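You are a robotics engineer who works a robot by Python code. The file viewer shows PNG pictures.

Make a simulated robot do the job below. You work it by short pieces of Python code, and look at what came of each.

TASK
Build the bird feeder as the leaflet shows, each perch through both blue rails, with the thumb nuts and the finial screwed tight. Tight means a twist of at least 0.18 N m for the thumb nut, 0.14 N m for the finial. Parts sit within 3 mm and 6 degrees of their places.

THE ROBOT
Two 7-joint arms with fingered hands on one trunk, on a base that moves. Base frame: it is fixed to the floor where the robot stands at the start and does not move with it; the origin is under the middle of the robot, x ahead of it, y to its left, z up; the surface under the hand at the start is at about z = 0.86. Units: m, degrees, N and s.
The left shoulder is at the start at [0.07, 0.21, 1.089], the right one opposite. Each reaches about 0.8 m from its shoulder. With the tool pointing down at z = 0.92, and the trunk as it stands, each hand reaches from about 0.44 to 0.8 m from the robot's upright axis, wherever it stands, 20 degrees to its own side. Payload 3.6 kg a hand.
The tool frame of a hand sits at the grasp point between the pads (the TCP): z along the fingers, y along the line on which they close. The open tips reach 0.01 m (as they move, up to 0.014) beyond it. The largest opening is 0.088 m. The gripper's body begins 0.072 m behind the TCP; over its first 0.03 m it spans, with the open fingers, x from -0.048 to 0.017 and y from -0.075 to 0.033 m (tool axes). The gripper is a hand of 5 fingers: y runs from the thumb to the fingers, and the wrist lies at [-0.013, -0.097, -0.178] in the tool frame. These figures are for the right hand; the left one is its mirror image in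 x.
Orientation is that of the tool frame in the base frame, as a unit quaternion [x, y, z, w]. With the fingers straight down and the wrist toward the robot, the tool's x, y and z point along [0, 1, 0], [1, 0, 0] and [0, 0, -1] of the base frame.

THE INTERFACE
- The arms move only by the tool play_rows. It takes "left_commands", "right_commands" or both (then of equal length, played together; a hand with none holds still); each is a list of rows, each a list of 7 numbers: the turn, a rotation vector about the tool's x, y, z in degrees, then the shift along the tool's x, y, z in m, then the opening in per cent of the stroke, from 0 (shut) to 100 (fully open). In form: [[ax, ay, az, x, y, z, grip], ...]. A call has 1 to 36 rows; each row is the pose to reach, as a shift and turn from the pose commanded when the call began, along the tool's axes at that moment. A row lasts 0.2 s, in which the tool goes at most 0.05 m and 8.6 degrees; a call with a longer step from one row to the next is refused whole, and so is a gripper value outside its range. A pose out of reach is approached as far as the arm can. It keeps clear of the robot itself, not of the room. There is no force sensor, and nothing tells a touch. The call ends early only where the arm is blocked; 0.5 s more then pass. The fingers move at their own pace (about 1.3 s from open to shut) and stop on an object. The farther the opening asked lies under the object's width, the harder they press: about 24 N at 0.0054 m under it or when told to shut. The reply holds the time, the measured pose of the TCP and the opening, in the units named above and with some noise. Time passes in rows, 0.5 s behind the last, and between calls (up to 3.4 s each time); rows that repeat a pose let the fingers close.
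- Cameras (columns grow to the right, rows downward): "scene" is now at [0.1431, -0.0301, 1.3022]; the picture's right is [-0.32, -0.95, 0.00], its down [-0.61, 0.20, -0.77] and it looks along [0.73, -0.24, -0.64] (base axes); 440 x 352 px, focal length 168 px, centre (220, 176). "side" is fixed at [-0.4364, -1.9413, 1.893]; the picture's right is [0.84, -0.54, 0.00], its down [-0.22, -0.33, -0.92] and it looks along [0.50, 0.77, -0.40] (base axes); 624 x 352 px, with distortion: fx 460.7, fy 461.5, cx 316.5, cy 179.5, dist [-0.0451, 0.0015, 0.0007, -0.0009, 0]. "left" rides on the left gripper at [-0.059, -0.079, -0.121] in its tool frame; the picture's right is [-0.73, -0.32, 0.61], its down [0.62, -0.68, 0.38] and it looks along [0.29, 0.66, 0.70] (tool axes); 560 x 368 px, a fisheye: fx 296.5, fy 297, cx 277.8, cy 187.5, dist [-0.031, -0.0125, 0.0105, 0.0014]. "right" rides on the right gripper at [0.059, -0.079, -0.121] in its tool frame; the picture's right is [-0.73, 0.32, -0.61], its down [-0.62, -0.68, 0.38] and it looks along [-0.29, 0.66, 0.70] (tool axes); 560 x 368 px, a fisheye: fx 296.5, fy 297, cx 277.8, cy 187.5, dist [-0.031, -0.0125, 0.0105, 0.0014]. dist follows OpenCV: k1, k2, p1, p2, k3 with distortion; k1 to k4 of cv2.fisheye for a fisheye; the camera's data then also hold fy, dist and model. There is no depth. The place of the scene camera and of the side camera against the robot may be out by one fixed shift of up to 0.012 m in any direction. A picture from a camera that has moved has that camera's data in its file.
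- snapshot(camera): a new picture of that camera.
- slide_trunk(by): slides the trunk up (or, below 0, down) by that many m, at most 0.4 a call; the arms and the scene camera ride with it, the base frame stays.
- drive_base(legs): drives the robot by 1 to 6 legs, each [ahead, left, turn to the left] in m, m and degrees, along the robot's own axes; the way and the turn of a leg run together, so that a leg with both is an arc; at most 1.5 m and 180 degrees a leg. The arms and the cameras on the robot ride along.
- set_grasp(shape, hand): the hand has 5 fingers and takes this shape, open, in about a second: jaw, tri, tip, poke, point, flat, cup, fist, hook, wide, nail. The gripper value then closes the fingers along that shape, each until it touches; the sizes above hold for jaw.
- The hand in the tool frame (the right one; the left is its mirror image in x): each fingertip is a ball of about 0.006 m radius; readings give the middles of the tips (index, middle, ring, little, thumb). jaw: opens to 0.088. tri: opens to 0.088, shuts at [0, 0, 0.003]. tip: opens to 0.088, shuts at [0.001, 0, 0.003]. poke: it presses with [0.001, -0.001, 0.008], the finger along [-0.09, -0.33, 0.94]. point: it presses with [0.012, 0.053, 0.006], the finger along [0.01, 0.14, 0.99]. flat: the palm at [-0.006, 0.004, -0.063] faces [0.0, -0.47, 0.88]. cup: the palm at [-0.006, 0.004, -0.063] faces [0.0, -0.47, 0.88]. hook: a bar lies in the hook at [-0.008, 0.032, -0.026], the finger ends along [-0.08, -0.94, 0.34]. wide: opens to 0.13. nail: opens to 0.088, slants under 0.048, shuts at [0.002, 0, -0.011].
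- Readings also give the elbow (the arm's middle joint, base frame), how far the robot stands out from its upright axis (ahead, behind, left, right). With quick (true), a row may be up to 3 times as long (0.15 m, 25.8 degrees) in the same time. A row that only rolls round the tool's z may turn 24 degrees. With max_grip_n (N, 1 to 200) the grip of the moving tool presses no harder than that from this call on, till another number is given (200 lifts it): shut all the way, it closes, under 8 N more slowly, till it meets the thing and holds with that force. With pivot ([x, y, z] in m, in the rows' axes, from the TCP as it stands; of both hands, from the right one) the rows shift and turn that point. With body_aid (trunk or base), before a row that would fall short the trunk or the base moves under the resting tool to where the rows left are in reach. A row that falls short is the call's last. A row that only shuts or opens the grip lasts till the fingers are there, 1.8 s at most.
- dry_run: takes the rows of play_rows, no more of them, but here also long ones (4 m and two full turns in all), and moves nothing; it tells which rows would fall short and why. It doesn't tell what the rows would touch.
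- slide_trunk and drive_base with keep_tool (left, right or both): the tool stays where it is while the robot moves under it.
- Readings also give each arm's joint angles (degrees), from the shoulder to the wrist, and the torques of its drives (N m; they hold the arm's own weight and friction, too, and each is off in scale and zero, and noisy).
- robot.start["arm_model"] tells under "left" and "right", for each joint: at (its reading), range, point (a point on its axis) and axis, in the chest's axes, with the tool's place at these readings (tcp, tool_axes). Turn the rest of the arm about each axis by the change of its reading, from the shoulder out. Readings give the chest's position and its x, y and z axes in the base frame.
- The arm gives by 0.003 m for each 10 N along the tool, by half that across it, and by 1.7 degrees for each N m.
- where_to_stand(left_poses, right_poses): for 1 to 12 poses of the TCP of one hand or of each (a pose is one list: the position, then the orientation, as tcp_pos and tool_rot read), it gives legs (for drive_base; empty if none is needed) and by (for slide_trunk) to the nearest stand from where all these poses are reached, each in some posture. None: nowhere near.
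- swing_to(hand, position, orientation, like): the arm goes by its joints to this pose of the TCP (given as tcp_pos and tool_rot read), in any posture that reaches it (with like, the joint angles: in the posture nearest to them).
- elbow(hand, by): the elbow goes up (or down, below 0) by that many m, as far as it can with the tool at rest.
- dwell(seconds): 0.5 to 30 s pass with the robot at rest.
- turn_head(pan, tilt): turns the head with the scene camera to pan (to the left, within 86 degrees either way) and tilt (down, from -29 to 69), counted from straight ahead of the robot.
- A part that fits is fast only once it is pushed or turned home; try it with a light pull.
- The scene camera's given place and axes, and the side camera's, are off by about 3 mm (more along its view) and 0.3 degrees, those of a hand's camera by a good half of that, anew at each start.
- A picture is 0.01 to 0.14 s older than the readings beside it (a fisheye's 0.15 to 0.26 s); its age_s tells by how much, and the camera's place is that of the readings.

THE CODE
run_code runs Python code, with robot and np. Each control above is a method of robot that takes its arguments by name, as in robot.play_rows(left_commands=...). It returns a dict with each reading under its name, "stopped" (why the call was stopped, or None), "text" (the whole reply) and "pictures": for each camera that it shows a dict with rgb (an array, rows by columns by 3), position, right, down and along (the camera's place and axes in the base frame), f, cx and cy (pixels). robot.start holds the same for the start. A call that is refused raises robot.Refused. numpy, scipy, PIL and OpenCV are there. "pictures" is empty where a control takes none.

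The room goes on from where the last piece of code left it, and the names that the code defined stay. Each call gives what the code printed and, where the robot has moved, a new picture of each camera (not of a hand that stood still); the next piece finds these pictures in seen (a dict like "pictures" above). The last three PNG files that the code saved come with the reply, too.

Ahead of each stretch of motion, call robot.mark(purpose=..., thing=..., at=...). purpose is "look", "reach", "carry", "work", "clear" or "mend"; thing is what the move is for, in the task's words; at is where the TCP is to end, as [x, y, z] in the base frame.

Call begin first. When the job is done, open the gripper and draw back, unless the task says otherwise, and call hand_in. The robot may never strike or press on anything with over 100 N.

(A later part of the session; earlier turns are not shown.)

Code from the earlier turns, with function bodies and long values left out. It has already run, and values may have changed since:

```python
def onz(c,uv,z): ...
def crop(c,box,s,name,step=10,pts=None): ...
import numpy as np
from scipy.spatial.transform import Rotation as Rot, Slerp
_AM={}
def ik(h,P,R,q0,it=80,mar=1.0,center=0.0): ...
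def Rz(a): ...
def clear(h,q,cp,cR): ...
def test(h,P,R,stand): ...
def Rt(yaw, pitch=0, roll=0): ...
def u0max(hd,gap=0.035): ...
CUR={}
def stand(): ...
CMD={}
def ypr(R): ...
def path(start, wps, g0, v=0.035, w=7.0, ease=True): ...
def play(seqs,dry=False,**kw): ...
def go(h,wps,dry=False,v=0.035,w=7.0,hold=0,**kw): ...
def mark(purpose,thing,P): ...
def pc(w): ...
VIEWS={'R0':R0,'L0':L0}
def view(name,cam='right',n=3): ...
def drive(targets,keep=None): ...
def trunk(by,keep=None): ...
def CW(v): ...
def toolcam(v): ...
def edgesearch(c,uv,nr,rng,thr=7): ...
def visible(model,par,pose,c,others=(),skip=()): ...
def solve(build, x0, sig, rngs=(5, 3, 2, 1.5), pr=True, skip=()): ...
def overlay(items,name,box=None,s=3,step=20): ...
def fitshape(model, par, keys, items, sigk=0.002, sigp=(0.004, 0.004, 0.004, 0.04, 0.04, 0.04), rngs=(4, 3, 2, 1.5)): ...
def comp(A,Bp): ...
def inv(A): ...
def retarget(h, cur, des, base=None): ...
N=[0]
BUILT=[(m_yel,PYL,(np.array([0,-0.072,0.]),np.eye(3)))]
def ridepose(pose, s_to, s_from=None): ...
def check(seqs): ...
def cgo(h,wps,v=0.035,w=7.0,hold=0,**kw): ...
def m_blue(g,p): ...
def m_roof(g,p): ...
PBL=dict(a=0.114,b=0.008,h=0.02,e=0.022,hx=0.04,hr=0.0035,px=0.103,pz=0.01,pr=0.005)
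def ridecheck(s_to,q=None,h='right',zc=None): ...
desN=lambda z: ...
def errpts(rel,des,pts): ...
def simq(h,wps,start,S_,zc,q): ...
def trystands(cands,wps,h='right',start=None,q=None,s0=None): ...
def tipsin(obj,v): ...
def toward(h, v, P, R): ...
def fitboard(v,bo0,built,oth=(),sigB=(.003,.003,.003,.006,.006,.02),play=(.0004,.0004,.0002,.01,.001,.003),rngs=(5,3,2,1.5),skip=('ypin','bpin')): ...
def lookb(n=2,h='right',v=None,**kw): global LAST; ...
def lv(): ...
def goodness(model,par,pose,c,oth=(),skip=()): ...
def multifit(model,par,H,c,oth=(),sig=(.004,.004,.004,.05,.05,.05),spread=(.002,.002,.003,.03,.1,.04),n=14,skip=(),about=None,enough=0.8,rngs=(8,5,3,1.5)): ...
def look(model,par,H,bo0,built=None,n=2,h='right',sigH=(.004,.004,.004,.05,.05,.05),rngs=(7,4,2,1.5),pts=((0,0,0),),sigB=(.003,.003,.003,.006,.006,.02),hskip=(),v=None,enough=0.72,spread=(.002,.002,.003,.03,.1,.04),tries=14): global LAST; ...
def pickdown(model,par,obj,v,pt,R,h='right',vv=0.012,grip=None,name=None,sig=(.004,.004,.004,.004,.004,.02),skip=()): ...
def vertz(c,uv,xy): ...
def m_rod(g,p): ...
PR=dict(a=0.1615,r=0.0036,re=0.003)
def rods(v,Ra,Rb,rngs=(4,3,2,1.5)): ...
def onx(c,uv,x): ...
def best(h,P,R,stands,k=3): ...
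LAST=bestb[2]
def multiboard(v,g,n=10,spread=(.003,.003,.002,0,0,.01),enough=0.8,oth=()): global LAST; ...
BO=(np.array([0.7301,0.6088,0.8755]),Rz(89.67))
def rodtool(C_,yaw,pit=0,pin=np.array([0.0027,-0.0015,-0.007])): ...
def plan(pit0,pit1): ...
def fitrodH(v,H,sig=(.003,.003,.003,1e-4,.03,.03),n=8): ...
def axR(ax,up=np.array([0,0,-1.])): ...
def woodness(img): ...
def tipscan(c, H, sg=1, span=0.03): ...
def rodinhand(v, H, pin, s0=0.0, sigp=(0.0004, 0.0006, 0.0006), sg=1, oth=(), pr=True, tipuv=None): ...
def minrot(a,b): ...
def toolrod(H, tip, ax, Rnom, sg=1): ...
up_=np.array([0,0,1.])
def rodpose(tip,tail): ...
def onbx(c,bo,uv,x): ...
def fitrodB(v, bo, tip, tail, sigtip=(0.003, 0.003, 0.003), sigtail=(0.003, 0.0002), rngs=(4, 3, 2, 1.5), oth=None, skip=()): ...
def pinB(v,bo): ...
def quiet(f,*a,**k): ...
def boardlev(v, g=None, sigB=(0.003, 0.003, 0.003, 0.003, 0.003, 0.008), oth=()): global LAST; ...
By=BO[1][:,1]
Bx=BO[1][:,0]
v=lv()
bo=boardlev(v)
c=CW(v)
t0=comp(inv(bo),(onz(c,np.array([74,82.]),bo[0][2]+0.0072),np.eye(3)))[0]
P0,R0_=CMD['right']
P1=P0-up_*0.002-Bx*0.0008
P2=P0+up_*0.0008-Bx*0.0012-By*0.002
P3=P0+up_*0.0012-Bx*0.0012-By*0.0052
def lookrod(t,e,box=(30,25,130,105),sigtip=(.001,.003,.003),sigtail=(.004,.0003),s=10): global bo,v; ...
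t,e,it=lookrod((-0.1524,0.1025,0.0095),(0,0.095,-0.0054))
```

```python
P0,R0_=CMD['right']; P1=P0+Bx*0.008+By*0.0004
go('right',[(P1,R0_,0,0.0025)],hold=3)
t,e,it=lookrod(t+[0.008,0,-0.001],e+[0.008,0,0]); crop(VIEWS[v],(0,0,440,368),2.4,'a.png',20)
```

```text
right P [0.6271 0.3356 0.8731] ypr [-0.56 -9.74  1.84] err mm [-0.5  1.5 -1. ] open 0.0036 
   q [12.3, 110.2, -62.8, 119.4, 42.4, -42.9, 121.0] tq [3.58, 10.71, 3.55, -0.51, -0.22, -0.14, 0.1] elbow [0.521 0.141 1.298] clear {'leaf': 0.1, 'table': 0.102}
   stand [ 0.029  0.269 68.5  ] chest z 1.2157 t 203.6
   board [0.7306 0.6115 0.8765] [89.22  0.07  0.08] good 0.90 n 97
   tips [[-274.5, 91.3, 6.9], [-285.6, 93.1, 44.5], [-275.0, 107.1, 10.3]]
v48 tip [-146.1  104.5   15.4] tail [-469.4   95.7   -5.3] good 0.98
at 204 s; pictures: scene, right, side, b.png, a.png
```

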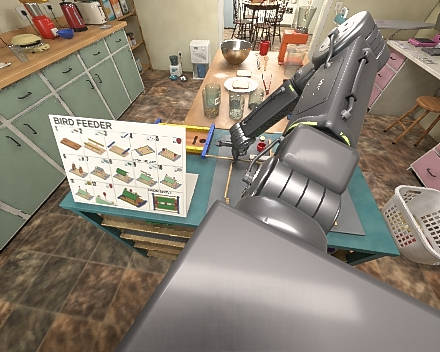

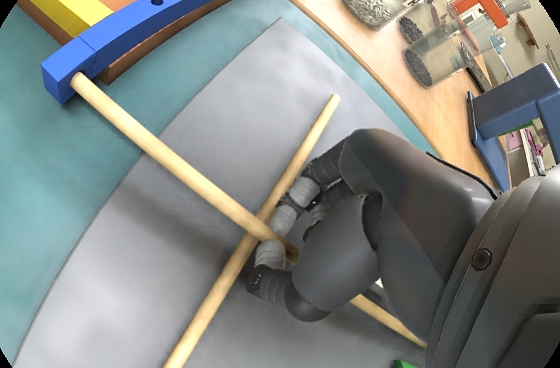

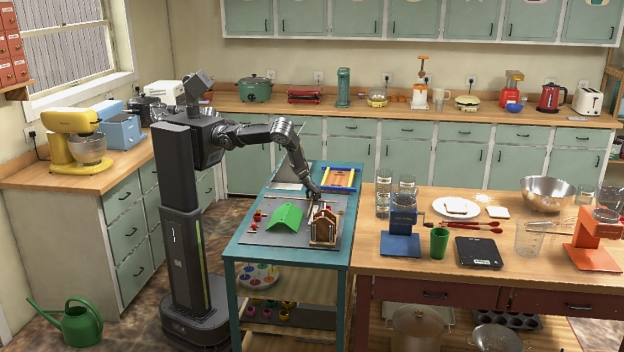

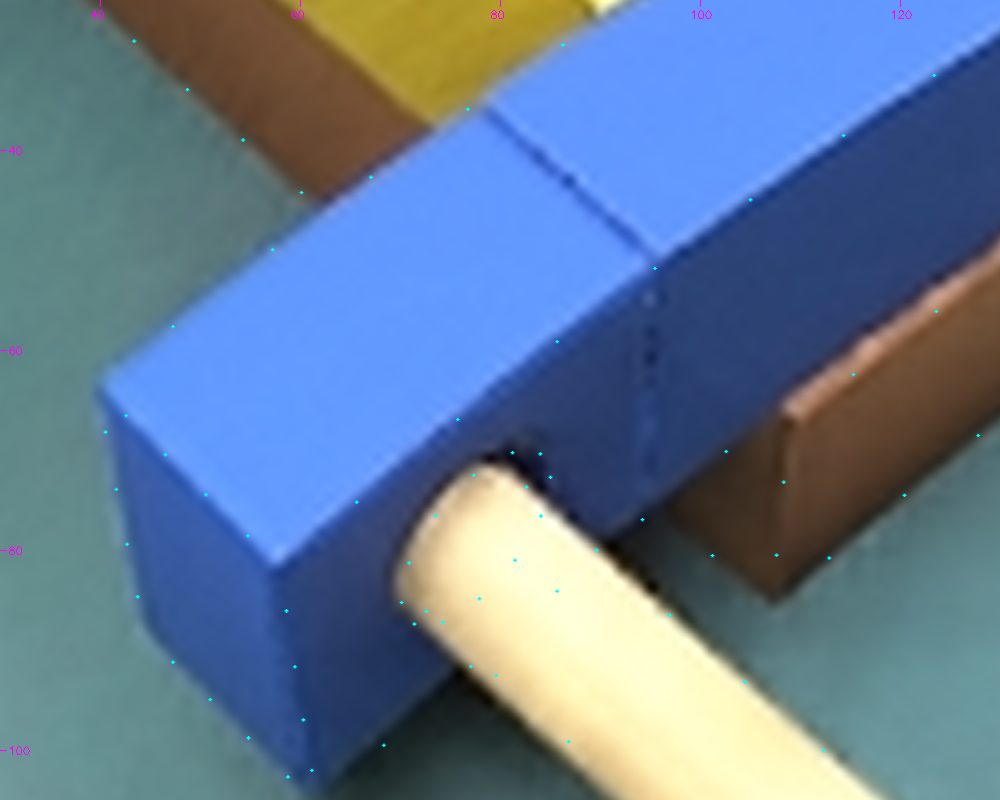

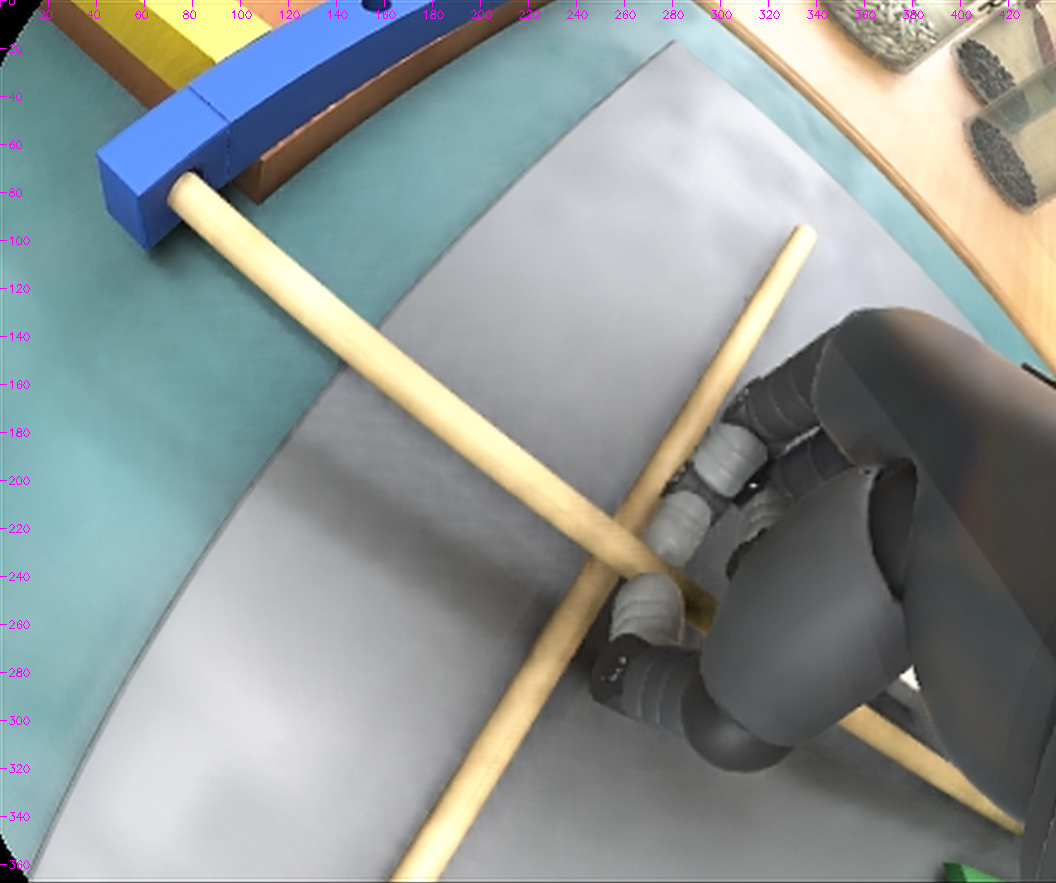

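```python
P0,R0_=CMD['right']
holew=bo[0]+bo[1]@np.array([-0.147,0.1022,0.0097]); pinw=bo[0]+bo[1]@np.array([-0.2748,0.0990,0.0033])
a0=(holew-pinw)/np.linalg.norm(holew-pinw); a1=bo[1][:,0].copy(); a1[2]=-0.012; a1/=np.linalg.norm(a1); Q=minrot(a0,a1); print(np.degrees(Rot.from_matrix(Q).as_rotvec()))
Tc=toolcam(v); Td=(holew+Q@(Tc[0]-holew),Q@Tc[1]); Pl,Rl=retarget('right',Tc,Td); print(Pl-P0,ypr(Rl))
w=[((P0+Pl)/2+a1*0.004,Rot.from_rotvec(Rot.from_matrix(Q).as_rotvec()/2).as_matrix()@R0_,0,0.004),(Pl+a1*0.010,Rl,0,0.005),(Pl+a1*0.075,Rl,0,0.012)]
print(simq('right',w+[(Pl+a1*0.112,Rl,0)],CMD['right'],stand(),CUR['chest position'][2],np.array(CUR['right_joint angles'])))
cgo('right',w,hold=3)
N[0]+=1; v=lv(); view(v,'right',3); bo=boardlev(v); pinB(v,bo); overlay(LAST,'a.png',(0,0,440,368),2.4)
```

```text
[-3.49032331  0.03022905 -1.4292795 ]
[-0.00330144 -0.00050409  0.00805151] [-2.60524164 -9.84798689 -1.55306864]
(array([ 15.50473217,  86.67707033, -40.3594152 , 110.08930606,  49.78678108, -74.14810683, 103.75555799]), 7, 0.029, 'leaf', 0.0)
right P [0.6244 0.4101 0.8796] ypr [-2.39 -9.77 -1.56] err mm [-1.   1.5 -1.6] open 0.0036 
   q [13.3, 96.2, -46.0, 114.7, 51.2, -65.0, 108.9] tq [5.01, 10.41, 4.76, 0.47, -0.36, -0.03, 0.17] elbow [0.539 0.156 1.231] clear {'leaf': 0.048, 'table': 0.11}
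   stand [ 0.029  0.269 68.5  ] chest z 1.2157 t 206.5
   board [0.7287 0.6107 0.8755] [89.06  0.19 -0.1 ] good 0.95 n 226
   tips [[-199.0, 93.8, 13.3], [-207.8, 95.6, 51.5], [-197.7, 109.8, 16.5]]
at 207 s; pictures: scene, right, side, a.png
```

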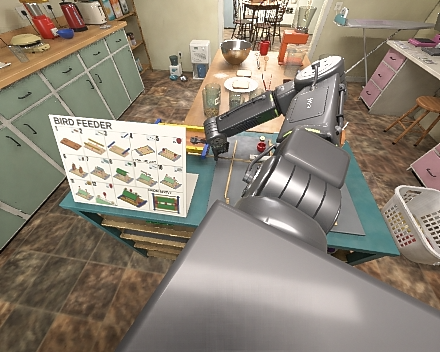

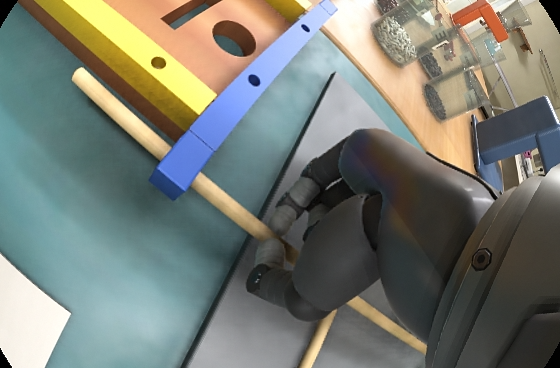

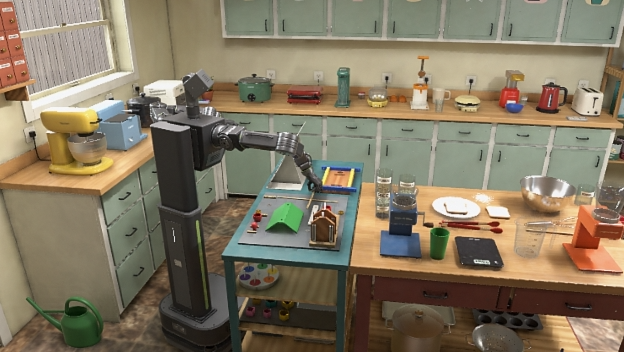

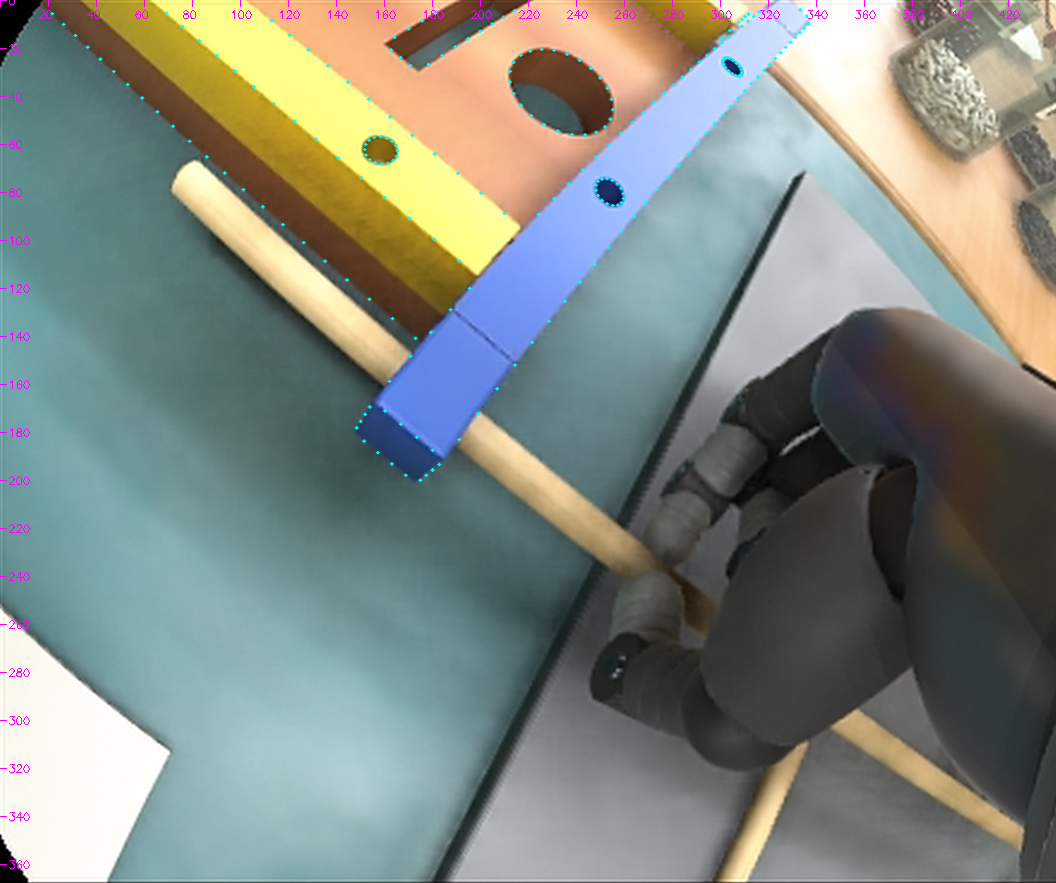

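```python
src='''
def fitrodhole(v,bo,xtip,hy,slope=(0.,0.),sig=(.003,.0005,.0005,.03,.03),hx=-0.142,rngs=(8,5,3,1.5),n=6,pr=True,z0=0.0097,skip=()):
    # the rod passes through the first hole; x of its tip, y and z in the hole, slopes
    c=CW(v); oth=[(m,p,comp(bo,po)) for m,p,po in BUILT]
    def ends(x):
        a=np.array([1,x[3],x[4]]); a/=np.linalg.norm(a); h=np.array([hx,hy+x[1],z0+x[2]]); t=h+a*(x[0]-hx)/a[0]; return t,t-a*2*PR['a']
    build=lambda x:[(m_rod,PR,comp(bo,rodpose(*ends(x))),c,oth)]
    best=None; rs=np.random.RandomState(0)
    for k in range(n):
        x0=np.array([xtip,0,0,*slope])+(k>0)*rs.randn(5)*[sig[0]*.7,0,0,sig[3]*.5,sig[4]*.5]
        x,sd=solve(build,x0,sig,rngs,False,skip); uv,nr,V=visible(*build(x)[0],skip); d,ok,_=edgesearch(c,uv[V],nr[V],2.5); g=np.mean(ok*np.exp(-(d/1.2)**2))
        if best is None or g>best[0]: best=(g,x,sd)
    g,x,sd=best; t,e=ends(x)
    if pr: print(v,'tip',(t*1000).round(1),'tail',(e*1000).round(1),'in hole',(x[1:3]*1000).round(1),'slopes deg',np.degrees(x[3:]).round(2),'sd',(sd[:3]*1000).round(1),np.degrees(sd[3:]).round(2),'good %.2f'%g)
    return t,e,build(x)
def rodat(t,e,x): return t+(e-t)*(x-t[0])/(e[0]-t[0])
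'''
open('/workdir/lib13.py','a').write(src); exec(src)
PR['r']=0.0038
t,e,it=fitrodhole(v,bo,-0.070,0.1022,sig=(.002,.0005,.0004,.02,.02)); print(rodat(t,e,-0.1984)*1000); overlay(it,'a.png',(50,40,440,368),2.6)
```

```text
v49 tip [-70.4 100.7  10.3] tail [-394.4  105.1    9.1] in hole [-0.5  0.4] slopes deg [-0.77  0.21] sd [0.6 0.2 0.4] [0.33 0.76] good 0.89
[-198.4         102.46966792    9.8500948 ]
at 207 s; pictures: a.png
```

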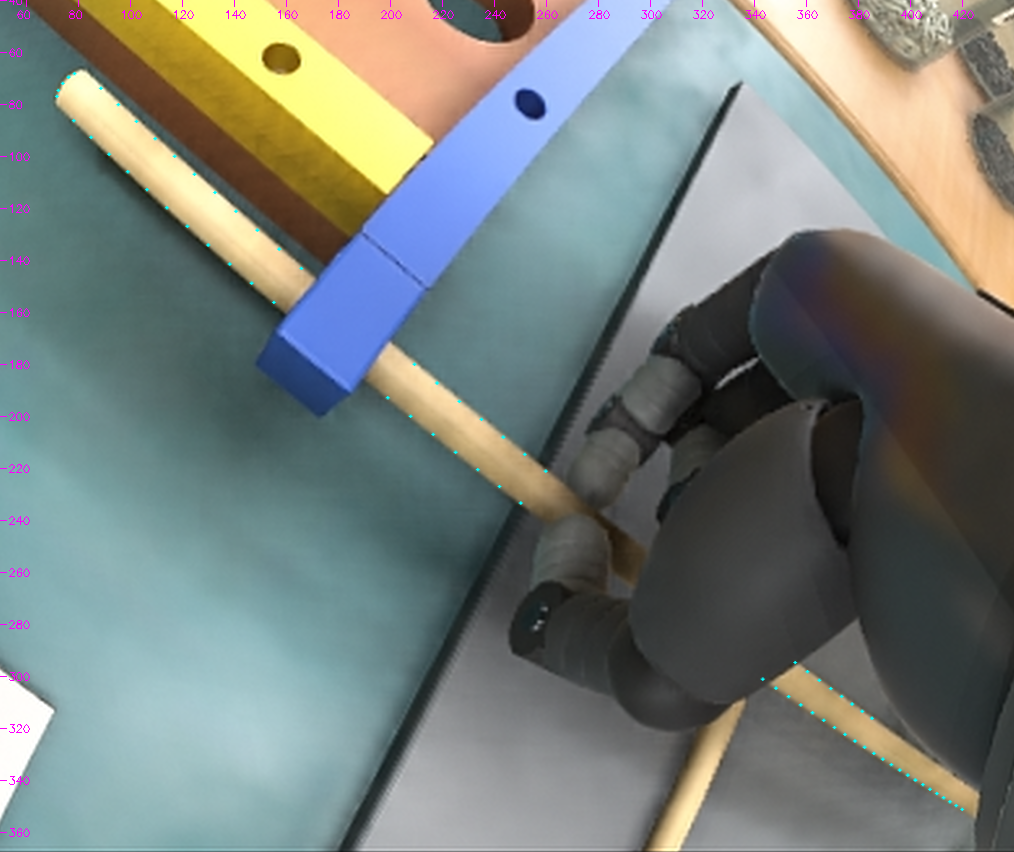

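```python
RODN=np.array([0.0025,-0.0013,-0.0068])
def tB(v,bo,p,R,pin=RODN):
    # command that brings the tool point pin to board point p, with tool orientation R given in a frame along the board
    Rw=bo[1]@Rz(-90)@R; return toward('right',v,bo[0]+bo[1]@np.array(p)-Rw@pin,Rw)
A=tB(v,bo,(-0.173,0.1022,0.0085),Rt(-1.3,-17,-0.3),pin=np.array([0.0025,-0.0013,-0.0062]))
Bq=tB(v,bo,(-0.240,0.1024,0.0045),Rt(-0.5,-17,2.5))
mark('work','perch (push it on through the rail)',A[0])
s=path(CMD['right'],[(A[0],A[1],0,0.01)],0); s+=[s[-1]]+[(A[0],A[1],pc(0.018))]*5
s+=path(A,[(Bq[0],Bq[1],None,0.018)],pc(0.018)); s+=[s[-1]]*4
assert check({'right':s}); play({'right':s})
N[0]+=1; v=lv(); view(v,'right',3); bo=boardlev(v); rel,tp=pinB(v,bo)
t,e,it=fitrodhole(v,bo,-0.045,0.1022,slope=(0,0.055),sig=(.003,.0005,.0004,.03,.006)); print('rod at pinch',rodat(t,e,tp[0,0])*1000); overlay(it+LAST,'a.png',(0,0,440,368),2.4)
```

```text
right P [0.623  0.368  0.8755] ypr [ -1.55 -17.11   1.95] err mm [-0.6  0.4  0.3] open 0.0184 
   q [9.3, 107.0, -53.1, 114.3, 60.5, -44.4, 106.8] tq [4.76, 11.31, 3.95, -0.67, -0.21, -0.1, 0.14] elbow [0.527 0.149 1.283] clear {'leaf': 0.096, 'table': 0.107}
   stand [ 0.029  0.269 68.5  ] chest z 1.2131 t 212.0
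   board [0.7305 0.611  0.8754] [89.05  0.04  0.08] good 0.89 n 149
   tips [[-243.3, 84.8, 3.8], [-252.9, 94.5, 38.0], [-242.0, 113.2, 14.8]]
v50 tip [-50.9  97.8  15. ] tail [-374.3  106.2   -2.9] in hole [-2.   0.3] slopes deg [-1.49  3.17] sd [0.9 0.1 0.4] [0.11 0.33] good 0.36
rod at pinch [-243.27668324  102.79598258    4.37690012]
at 212 s; pictures: scene, right, side, a.png
```

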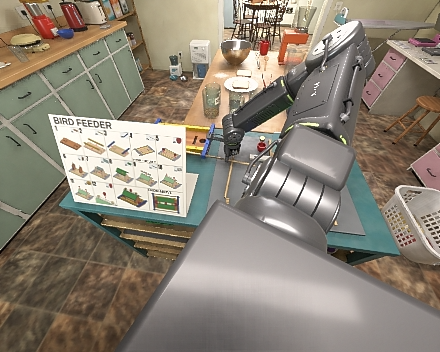

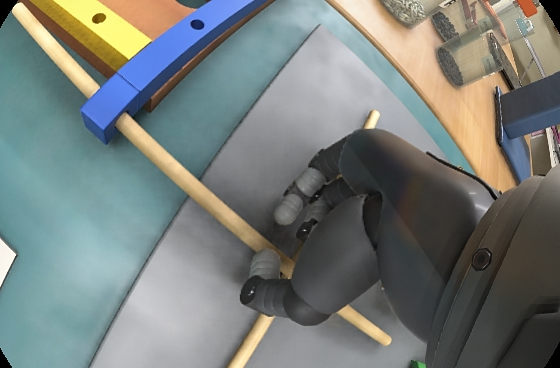

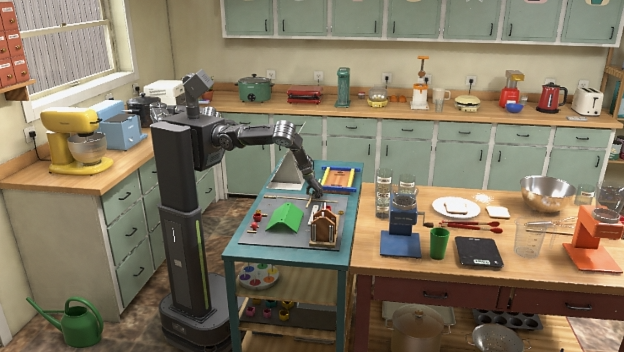

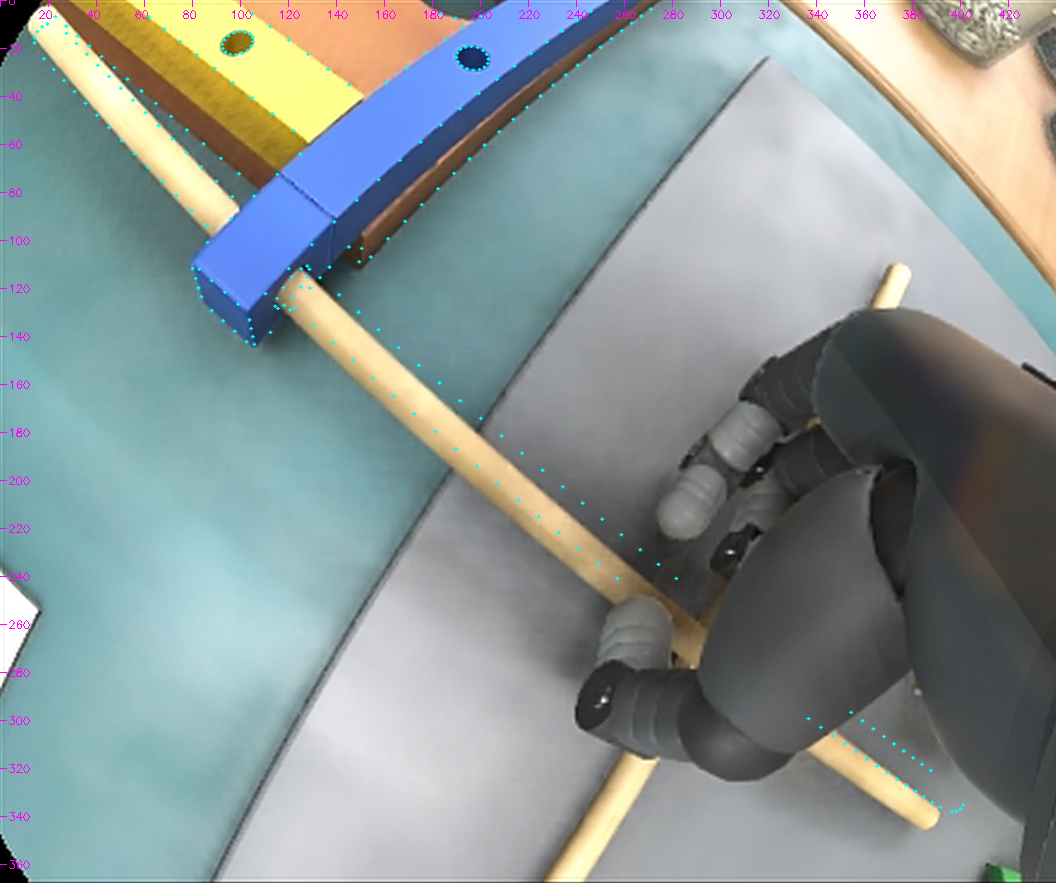

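```python
c=CW(v); te=comp(inv(bo),(onz(c,np.array([387,340.5]),bo[0][2]-0.003),np.eye(3)))[0]; print(te*1000)
t,e,it=fitrodhole(v,bo,-0.045,0.1022,slope=((0.1022-te[1])/(-0.142-te[0]),0.055),sig=(.003,.0005,.0004,.01,.006)); print('rod at pinch',rodat(t,e,tp[0,0])*1000); overlay(it,'a.png',(0,0,440,368),2.4)
```

```text
[-365.00430891  114.26679411   -3.42504729]
v50 tip [-42.7  95.6  16. ] tail [-365.5  114.5   -3.3] in hole [-0.8  0.4] slopes deg [-3.36  3.42] sd [1.6 0.1 0.4] [0.08 0.27] good 0.90
rod at pinch [-243.27668324  107.35533113    4.03846986]
at 212 s; pictures: a.png
```

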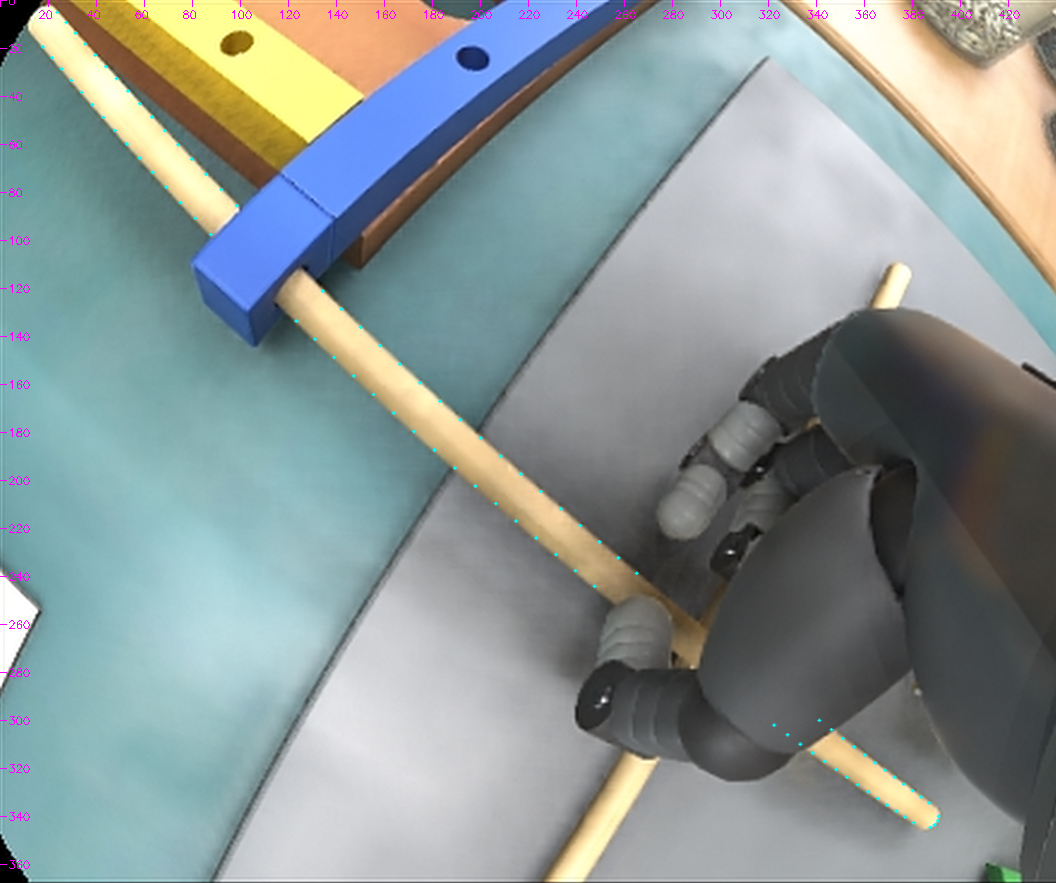

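```python
G1=tB(v,bo,(-0.2425,0.1070,0.0040),Rt(-3.0,-17,3.2))
G2=tB(v,bo,(-0.236,0.1026,0.0093),Rt(-0.3,-17,0.2))
G3=tB(v,bo,(-0.181,0.1022,0.0093),Rt(-0.3,-17,0.2))
print(G1[0]-CMD['right'][0])
mark('work','perch (push it on through the rail)',G3[0])
s=path(CMD['right'],[(G1[0],G1[1],None,0.004)],pc(0.018)); s+=[(G1[0],G1[1],0)]*7
play({'right':s},max_grip_n=5)
assert CUR['right_opening']>0.002
cgo('right',[(G2[0],G2[1],0,0.005),(G3[0],G3[1],0,0.012)],hold=3)
N[0]+=1; v=lv(); view(v,'right',3); bo=boardlev(v); rel,tp=pinB(v,bo)
t,e,it=fitrodhole(v,bo,0.019,0.1022,sig=(.003,.0005,.0004,.02,.01)); print('rod at pinch',rodat(t,e,tp[0,0])*1000); overlay(it+LAST,'a.png',(0,0,440,368),2.4)
```

```text
[-0.00563569 -0.00022116 -0.00179236]
right P [0.6162 0.3682 0.8733] ypr [ -4.09 -17.03   3.4 ] err mm [-1.8  0.8 -0.1] open 0.0034 
   q [10.0, 107.1, -54.3, 116.0, 58.2, -44.5, 112.6] tq [4.21, 11.57, 3.93, -0.56, -0.2, 0.01, 0.12] elbow [0.528 0.148 1.284] clear {'leaf': 0.092, 'table': 0.105}
   stand [ 0.029  0.269 68.5  ] chest z 1.2131 t 215.0
right P [0.6225 0.4289 0.8778] ypr [ -1.49 -16.69   0.27] err mm [-1.5  0.5 -1. ] open 0.0033 
   q [11.3, 93.7, -40.3, 109.4, 60.4, -62.9, 100.2] tq [5.15, 11.45, 4.76, 0.22, -0.23, 0.1, 0.17] elbow [0.54  0.162 1.22 ] clear {'leaf': 0.055, 'table': 0.11}
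   stand [ 0.029  0.269 68.5  ] chest z 1.2131 t 217.3
   board [0.729  0.61   0.8754] [89.1   0.13 -0.06] good 0.93 n 242
   tips [[-178.6, 95.2, 9.1], [-189.0, 92.8, 48.1], [-178.6, 109.4, 16.1]]
v51 tip [ 20.6 102.4  12.5] tail [-303.3  103.5    7.2] in hole [0.8 0.1] slopes deg [-0.19  0.95] sd [1.9 0.1 0.4] [0.13 0.41] good 0.92
rod at pinch [-178.6242567   103.11347497    9.22438904]
at 217 s; pictures: scene, right, side, a.png
```

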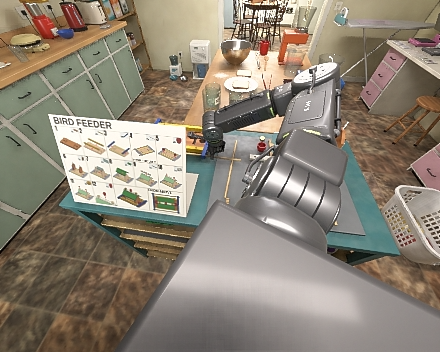

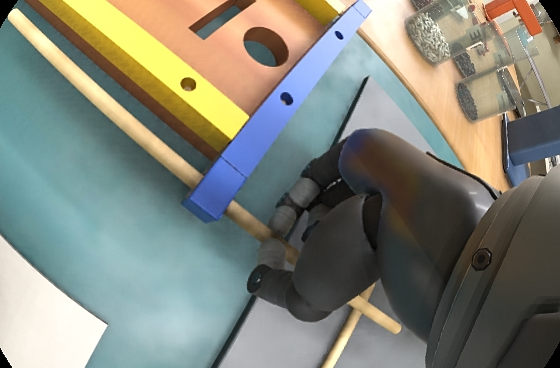

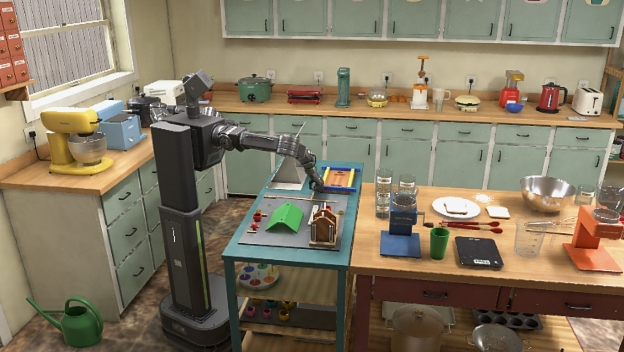

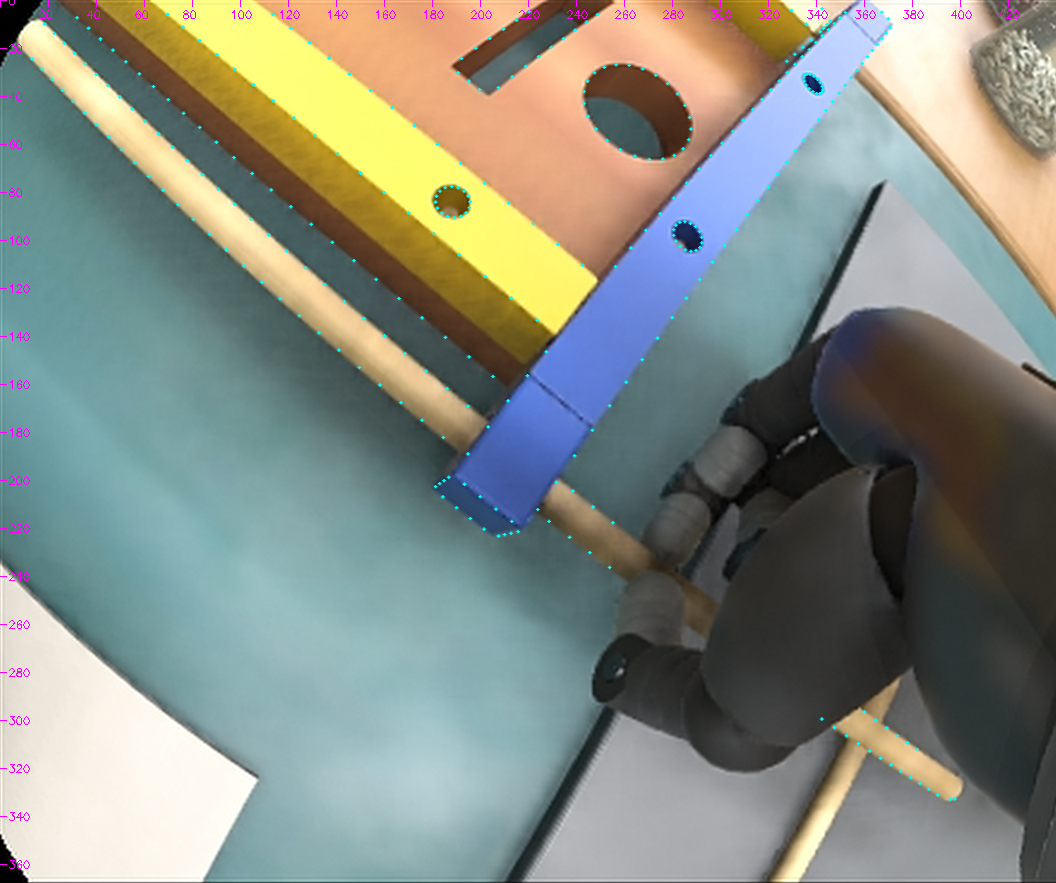

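```python
BO=(np.array([0.7295,0.6103,0.8755]),Rz(89.15)); Lx=BO[1][:,0]; Sx=-BO[1][:,1]
def poseB(p,R,pin=RODN,b=None):
    b=BO if b is None else b; Rw=b[1]@Rz(-90)@R; return b[0]+b[1]@np.array(p)-Rw@pin,Rw
def best2(h,poses,stands,k=6,cl0=0.04):
    out=[]; rng=_AM[h]['rng']
    for S_ in stands:
        sc=9; inf=[]
        for P,R in poses:
            r=test(h,np.array(P),R,S_)
            if r is None: sc=-9; break
            qs=np.array(r[2]); mar=np.minimum(qs-rng[:,0],rng[:,1]-qs).min(1); s_=np.minimum(mar/15,r[1]/cl0); i=np.argmax(s_); sc=min(sc,s_[i],(0.61-r[0])/0.03)
            inf.append('e%.2f m%.0f c%.0f[%.0f..%.0f] %s'%(r[0],mar[i],r[1][i]*100,r[1].min()*100,r[1].max()*100,qs[i].round(0).astype(int).tolist()))
        if sc>-9: out.append((sc,S_,inf))
    out.sort(key=lambda o:-o[0])
    for o in out[:k]: print(np.round(o[1],3),'%.1f'%o[0],*o[2],sep='\n      ')
    return out
ST=[(u0max(hd)-0.008,v0,hd,zc) for hd in(68,85) for v0 in(0.27,0.35,0.45,0.55) for zc in(1.215,1.30,1.38)]
print('near'); o=best2('right',[poseB((x,0.102,0.01),Rt(180,-28)) for x in(-0.055,0.09)],ST,6)
print('far'); o=best2('right',[poseB((x,-0.102,0.01),Rt(0,-25)) for x in(-0.07,0.08)],ST,5)
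```

```text
near
[ 0.066  0.35  85.     1.38 ]
      1.3
      e0.49 m33 c5[5..5] [-17, 76, -26, 81, 91, -48, -106]
      e0.56 m24 c6[-1..6] [66, 58, -123, 53, 130, -44, -117]
[ 0.036  0.55  68.     1.38 ]
      1.3
      e0.48 m39 c5[5..5] [-20, 81, -33, 85, 96, -42, -122]
      e0.52 m32 c6[-2..6] [47, 69, -92, 73, 98, -49, -113]
[ 0.066  0.45  85.     1.38 ]
      1.3
      e0.47 m43 c5[5..5] [33, 91, -104, 89, 118, -22, -121]
      e0.51 m25 c6[5..6] [-2, 70, -32, 75, 87, -56, -106]
[ 0.066  0.35  85.     1.3  ]
      1.3
      e0.45 m37 c5[5..5] [44, 94, -91, 95, 102, -44, -103]
      e0.52 m21 c6[1..6] [55, 72, -87, 70, 101, -60, -102]
[ 0.036  0.55  68.     1.3  ]
      1.3
      e0.44 m39 c5[4..5] [37, 97, -88, 98, 102, -42, -120]
      e0.47 m26 c6[-1..6] [80, 77, -121, 87, 101, -52, -108]
[ 0.066  0.45  85.     1.3  ]
      1.3
      e0.42 m23 c5[2..5] [73, 109, -124, 103, 97, -42, -109]
      e0.47 m31 c6[6..6] [50, 88, -91, 89, 101, -50, -101]
far
[ 0.066  0.55  85.     1.215]
      1.3
      e0.56 m26 c5[-5..6] [60, 109, -121, 55, 138, -41, 13]
      e0.56 m31 c5[-5..5] [2, 99, -62, 54, 133, -43, 32]
[ 0.066  0.45  85.     1.215]
      0.5
      e0.55 m24 c6[-1..6] [21, 102, -86, 58, 140, -39, 25]
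      e0.58 m15 c2[-1..2] [89, 82, -132, 41, 116, -54, 41]
[ 0.066  0.55  85.     1.3  ]
      0.5
      e0.58 m11 c2[-3..4] [135, 121, -136, 39, 77, -58, 16]
      e0.59 m31 c8[6..8] [24, 83, -83, 37, 133, -42, 27]
[ 0.036  0.55  68.     1.215]
      0.2
      e0.58 m11 c2[0..3] [94, 86, -136, 44, 117, -52, 22]
      e0.59 m7 c1[-5..1] [85, 62, -140, 27, 134, -55, 27]
at 217 s; pictures: none, as the robot has not moved
```

```python
S1=(0.066,0.38,85.)
hov=poseB((-0.055,0.1022,0.045),Rt(180,-28))
rp=ridepose((hov[0]+[0,0,0.0],hov[1]),S1); print('ride pose',rp[0].round(3),ypr(rp[1]).round(1))
P0,R0_=CMD['right']; zc=CUR['chest position'][2]; q0=np.array(CUR['right_joint angles'])
w=[(P0+[0,-0.003,0.035],Rt(-1.5,-22),None,0.014),(np.array([0.65,0.36,0.955]),Rt(80,-28),None),(np.array([rp[0][0],rp[0][1],0.96]),rp[1],None)]
r=simq('right',w,CMD['right'],stand(),zc,q0); print(r); print(ridecheck(S1,q=r[0],zc=zc+0.11))
print(check({'right':path(CMD['right'],w,20,w=8)}))
```

```text
ride pose [0.619 0.281 0.914] [162.6 -28.   -0. ]
(array([  35.03998565,  119.43696485,  -68.76621109,  112.34957313,  114.59235092,  -57.15164852, -106.54101489]), 18, 0.057, 'leaf', 0.0)
{'leaf': 0.049, 'jars': 0.308, 'grinder': 0.352, 'gables': 0.298, 'panes': 0.256, 'table': 0.303}
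True
at 217 s; pictures: scene, side
```

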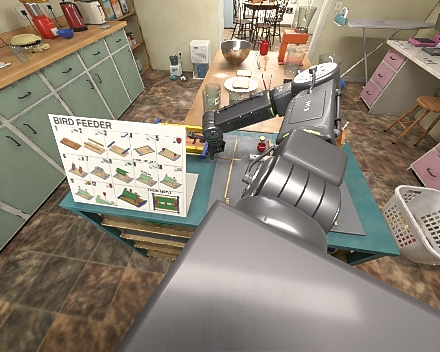

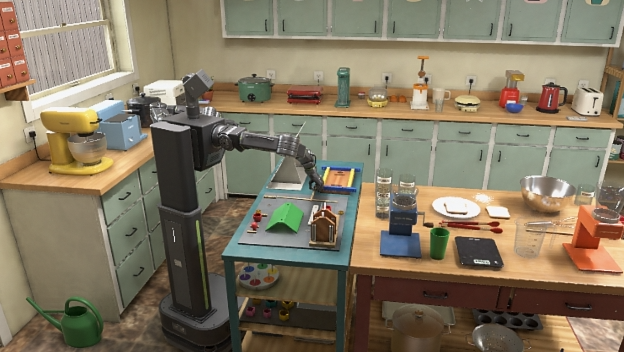

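```python
w=[(P0+[0,-0.003,0.03],Rt(-1.5,-20),None,0.014),(np.array([0.636,0.44,0.935]),Rt(80,-28),None),(np.array([0.635,0.475,0.945]),Rt(162,-28),None)]
print(simq('right',w,CMD['right'],stand(),zc,q0))
mark('reach','perch (between the rails)',hov[0])
s=[(P0,R0_,pc(0.018))]*5+path(CMD['right'],w,pc(0.018),w=8.2)
assert check({'right':s}); play({'right':s})
N[0]+=1; v=lv(); view(v,'right',2); crop(VIEWS[v],(0,0,560,368),2,'a.png',40)
```

```text
(array([ 71.9268716 ,  81.57182459, -81.47684474,  91.14033324,  96.30340794, -80.        , -85.41686893]), 1, 0.056, 'leaf', 0.0001)
right P [0.6332 0.4755 0.9436] ypr [162.01 -28.07   0.03] err mm [-1.8  0.5 -1.4] open 0.0175 
   q [63.7, 81.5, -72.1, 91.7, 94.9, -81.0, -85.1] tq [8.53, 5.6, 5.19, -0.19, 0.28, -0.06, 0.11] elbow [0.55  0.21  1.192] clear {'leaf': 0.082}
   stand [ 0.029  0.269 68.5  ] chest z 1.2152 t 224.6
at 225 s; pictures: scene, right, side, a.png
```

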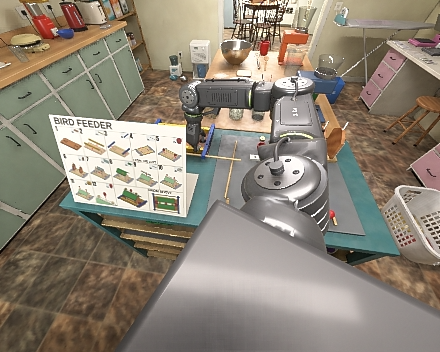

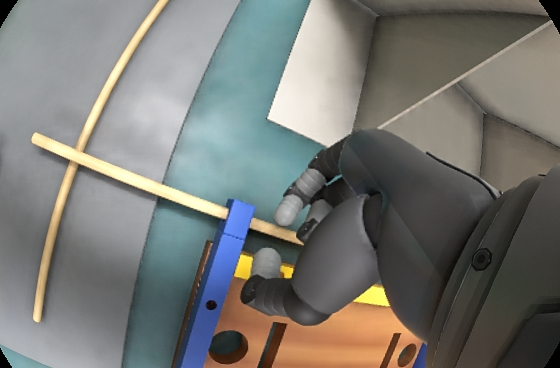

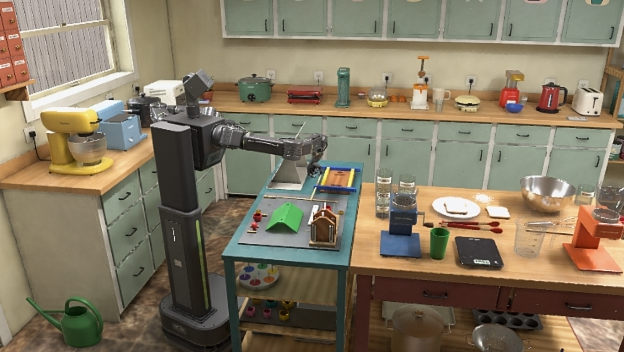

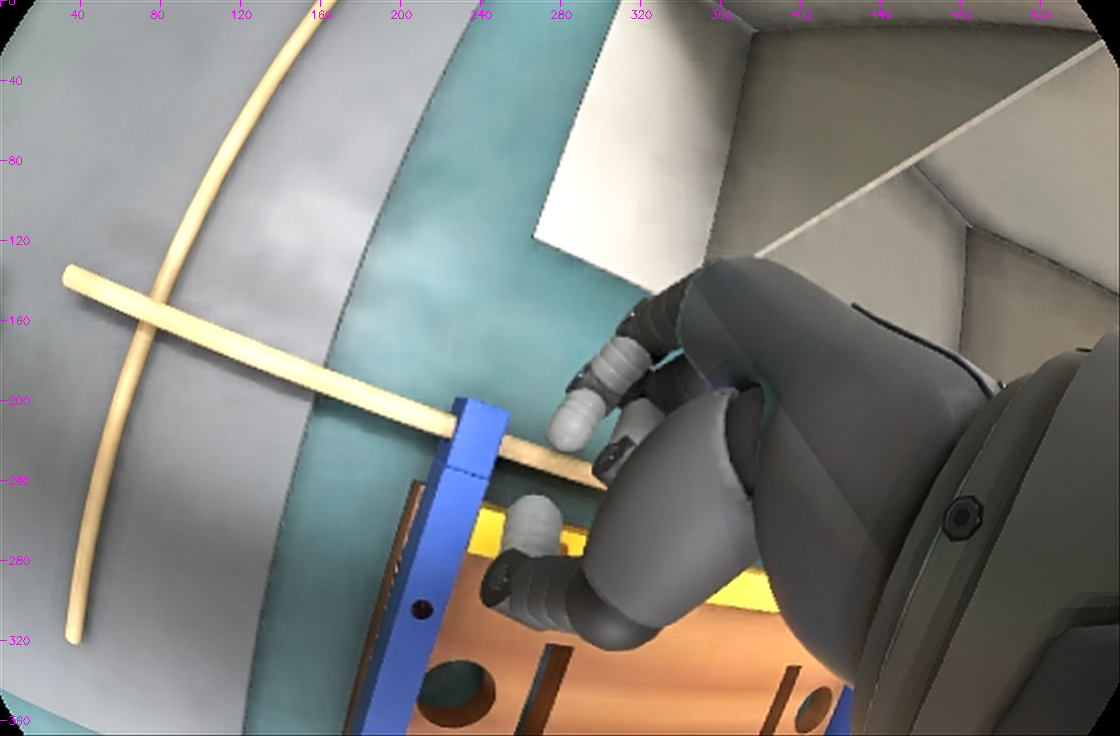

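```python
def keepsim(h,s_to,zc_to,n=10):
    s0=stand(); z0=CUR['chest position'][2]; q=np.array(CUR[h+'_joint angles']); P,R=CMD[h]; rng=_AM[h]['rng']; out=[]
    for s_,z_ in [(s0,z0+(zc_to-z0)*t) for t in np.linspace(0,1,5)]+[(s0+(np.array(s_to)-s0)*t,zc_to) for t in np.linspace(0,1,n)]:
        cp=np.array([s_[0],s_[1],z_]); cR=Rz(s_[2]); q,ep,er=ik(h,cR.T@(P-cp),cR.T@R,q,it=30); out.append((min(clear(h,q,cp,cR).values()),np.minimum(q-rng[:,0],rng[:,1]-q).min(),ep))
    out=np.array(out); print('clear',out[:,0].min().round(3),'margin',out[4:,1].min().round(0),'err',out[:,2].max().round(4),q.round(0)); return out
o=keepsim('right',S1,1.335); assert o[:,0].min()>0.04
print([ (hd,round(u0max(hd),3)) for hd in (68.5,72,76,80,85)])
trunk(0.12,keep='right'); drive([S1],keep='right')
```

```text
clear 0.084 margin 18.0 err 0.0001 [  47.  111. -104.  105.  110.  -34. -100.]
[(68.5, np.float64(0.045)), (72, np.float64(0.05)), (76, np.float64(0.056)), (80, np.float64(0.064)), (85, np.float64(0.074))]
right P [0.6345 0.4775 0.9444] ypr [161.79 -27.94   0.06] err mm [0. 0. 0.] open 0.0175 
   q [55.6, 74.1, -81.2, 81.7, 93.9, -64.1, -89.6] tq [9.55, 6.42, 4.79, 0.38, 0.14, -0.08, 0.18] elbow [0.549 0.235 1.278] clear {'leaf': 0.083}
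   stand [ 0.029  0.269 68.5  ] chest z 1.334 t 227.3
left P [-0.059   0.9275  1.1697] ypr [69.77 15.04  0.13] err mm [0. 0. 0.] open 0.0878 
   q [92.0, 61.5, -95.7, 124.6, 43.1, -55.6, 64.2] tq [12.2, -0.73, 8.18, 0.01, -0.47, 0.32, 0.12] elbow [-0.378  0.667  1.336] clear {}
right P [0.6355 0.4808 0.9437] ypr [161.91 -28.34  -0.05] err mm [0. 0. 0.] open 0.0175 
   q [43.1, 111.3, -101.3, 105.6, 110.2, -33.0, -100.4] tq [0.12, 8.91, 3.08, -0.73, 0.14, -0.03, 0.1] elbow [0.571 0.343 1.39 ] clear {'leaf': 0.087}
   stand [ 0.067  0.379 84.9  ] chest z 1.3329 t 230.7
at 231 s; pictures: scene, left, side
```

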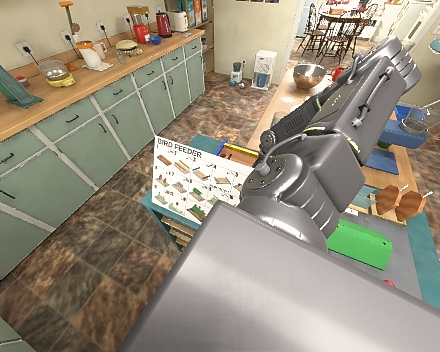

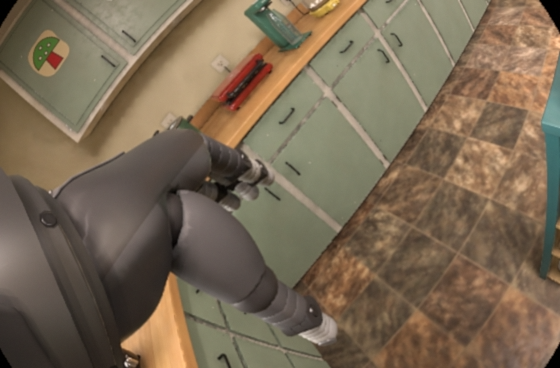

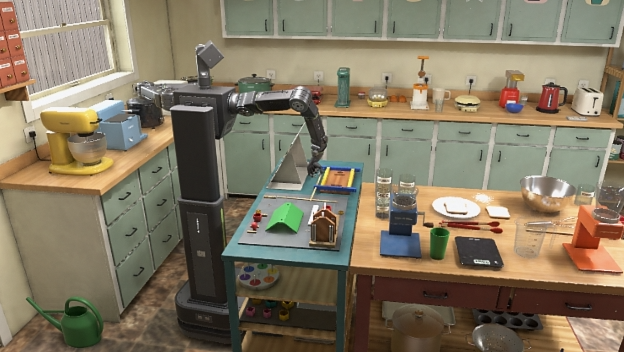

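```python
N[0]+=1; v=lv(); view(v,'right',2); bo=boardlev(v)
t,e,it=fitrodhole(v,bo,0.0206,0.1022,sig=(.003,.0005,.0003,.02,.003),z0=0.0092)
RB=Rt(180,-28)
gy=rodat(t,e,-0.069)
hov=tB(v,bo,gy+[0,0,0.018],RB)
w=[(hov[0]+[0,-0.02,0.022],Rt(172,-28),None),(hov[0],hov[1],None,0.012)]
print(simq('right',w+[(hov[0]+[0,0,-0.018],hov[1],None),(hov[0]+Lx*0.145+[0,0,-0.018],hov[1],None)],CMD['right'],stand(),CUR['chest position'][2],np.array(CUR['right_joint angles'])))
mark('reach','perch (between the rails)',hov[0]-[0,0,0.018])
cgo('right',w,hold=4)
N[0]+=1; v=lv(); view(v,'right',3); bo=boardlev(v); rel,tp=pinB(v,bo)
t,e,it=fitrodhole(v,bo,t[0],0.1022,slope=((t[1]-e[1])/0.324,0),sig=(.003,.0005,.0003,.02,.003),z0=0.0092); print('rod at pinch',rodat(t,e,tp[0,0])*1000); overlay(it+LAST,'a.png',(0,0,560,368),2)
```

```text
board [0.7306 0.6085 0.8762] [89.18  0.14 -0.01] good 0.92 n 191
v53 tip [ 23.  101.3   9. ] tail [-301.   104.6    9.5] in hole [0.8 0. ] slopes deg [-0.58 -0.08] sd [0.4 0.1 0.3] [0.05 0.17] good 0.96
(array([  50.87389981,   75.35576602,  -90.77887578,   73.84183898,  102.96873149,  -51.78284997, -103.49928228]), 29, 0.054, 'leaf', 0.0002)
right P [0.6283 0.5449 0.8982] ypr [178.97 -28.03   0.12] err mm [-1.4  0.2  1.5] open 0.0175 
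   q [42.5, 97.8, -97.9, 97.6, 104.3, -36.2, -106.7] tq [2.77, 8.93, 2.97, 0.05, 0.14, -0.02, 0.1] elbow [0.588 0.393 1.338] clear {'leaf': 0.065}
   stand [ 0.067  0.379 84.9  ] chest z 1.3329 t 232.7
   board [0.7318 0.6092 0.8758] [88.95 -0.03 -0.12] good 0.90 n 207
   tips [[-68.1, 118.9, 22.4], [-59.9, 117.4, 57.1], [-68.3, 94.0, 38.2]]
v54 tip [ 18.  101.7   9.6] tail [-306.   104.     9.1] in hole [0.6 0.1] slopes deg [-0.39  0.09] sd [0.6 0.1 0.3] [0.04 0.17] good 0.92
rod at pinch [-68.09760665 102.33369974   9.44730747]
at 233 s; pictures: scene, right, side, a.png
```

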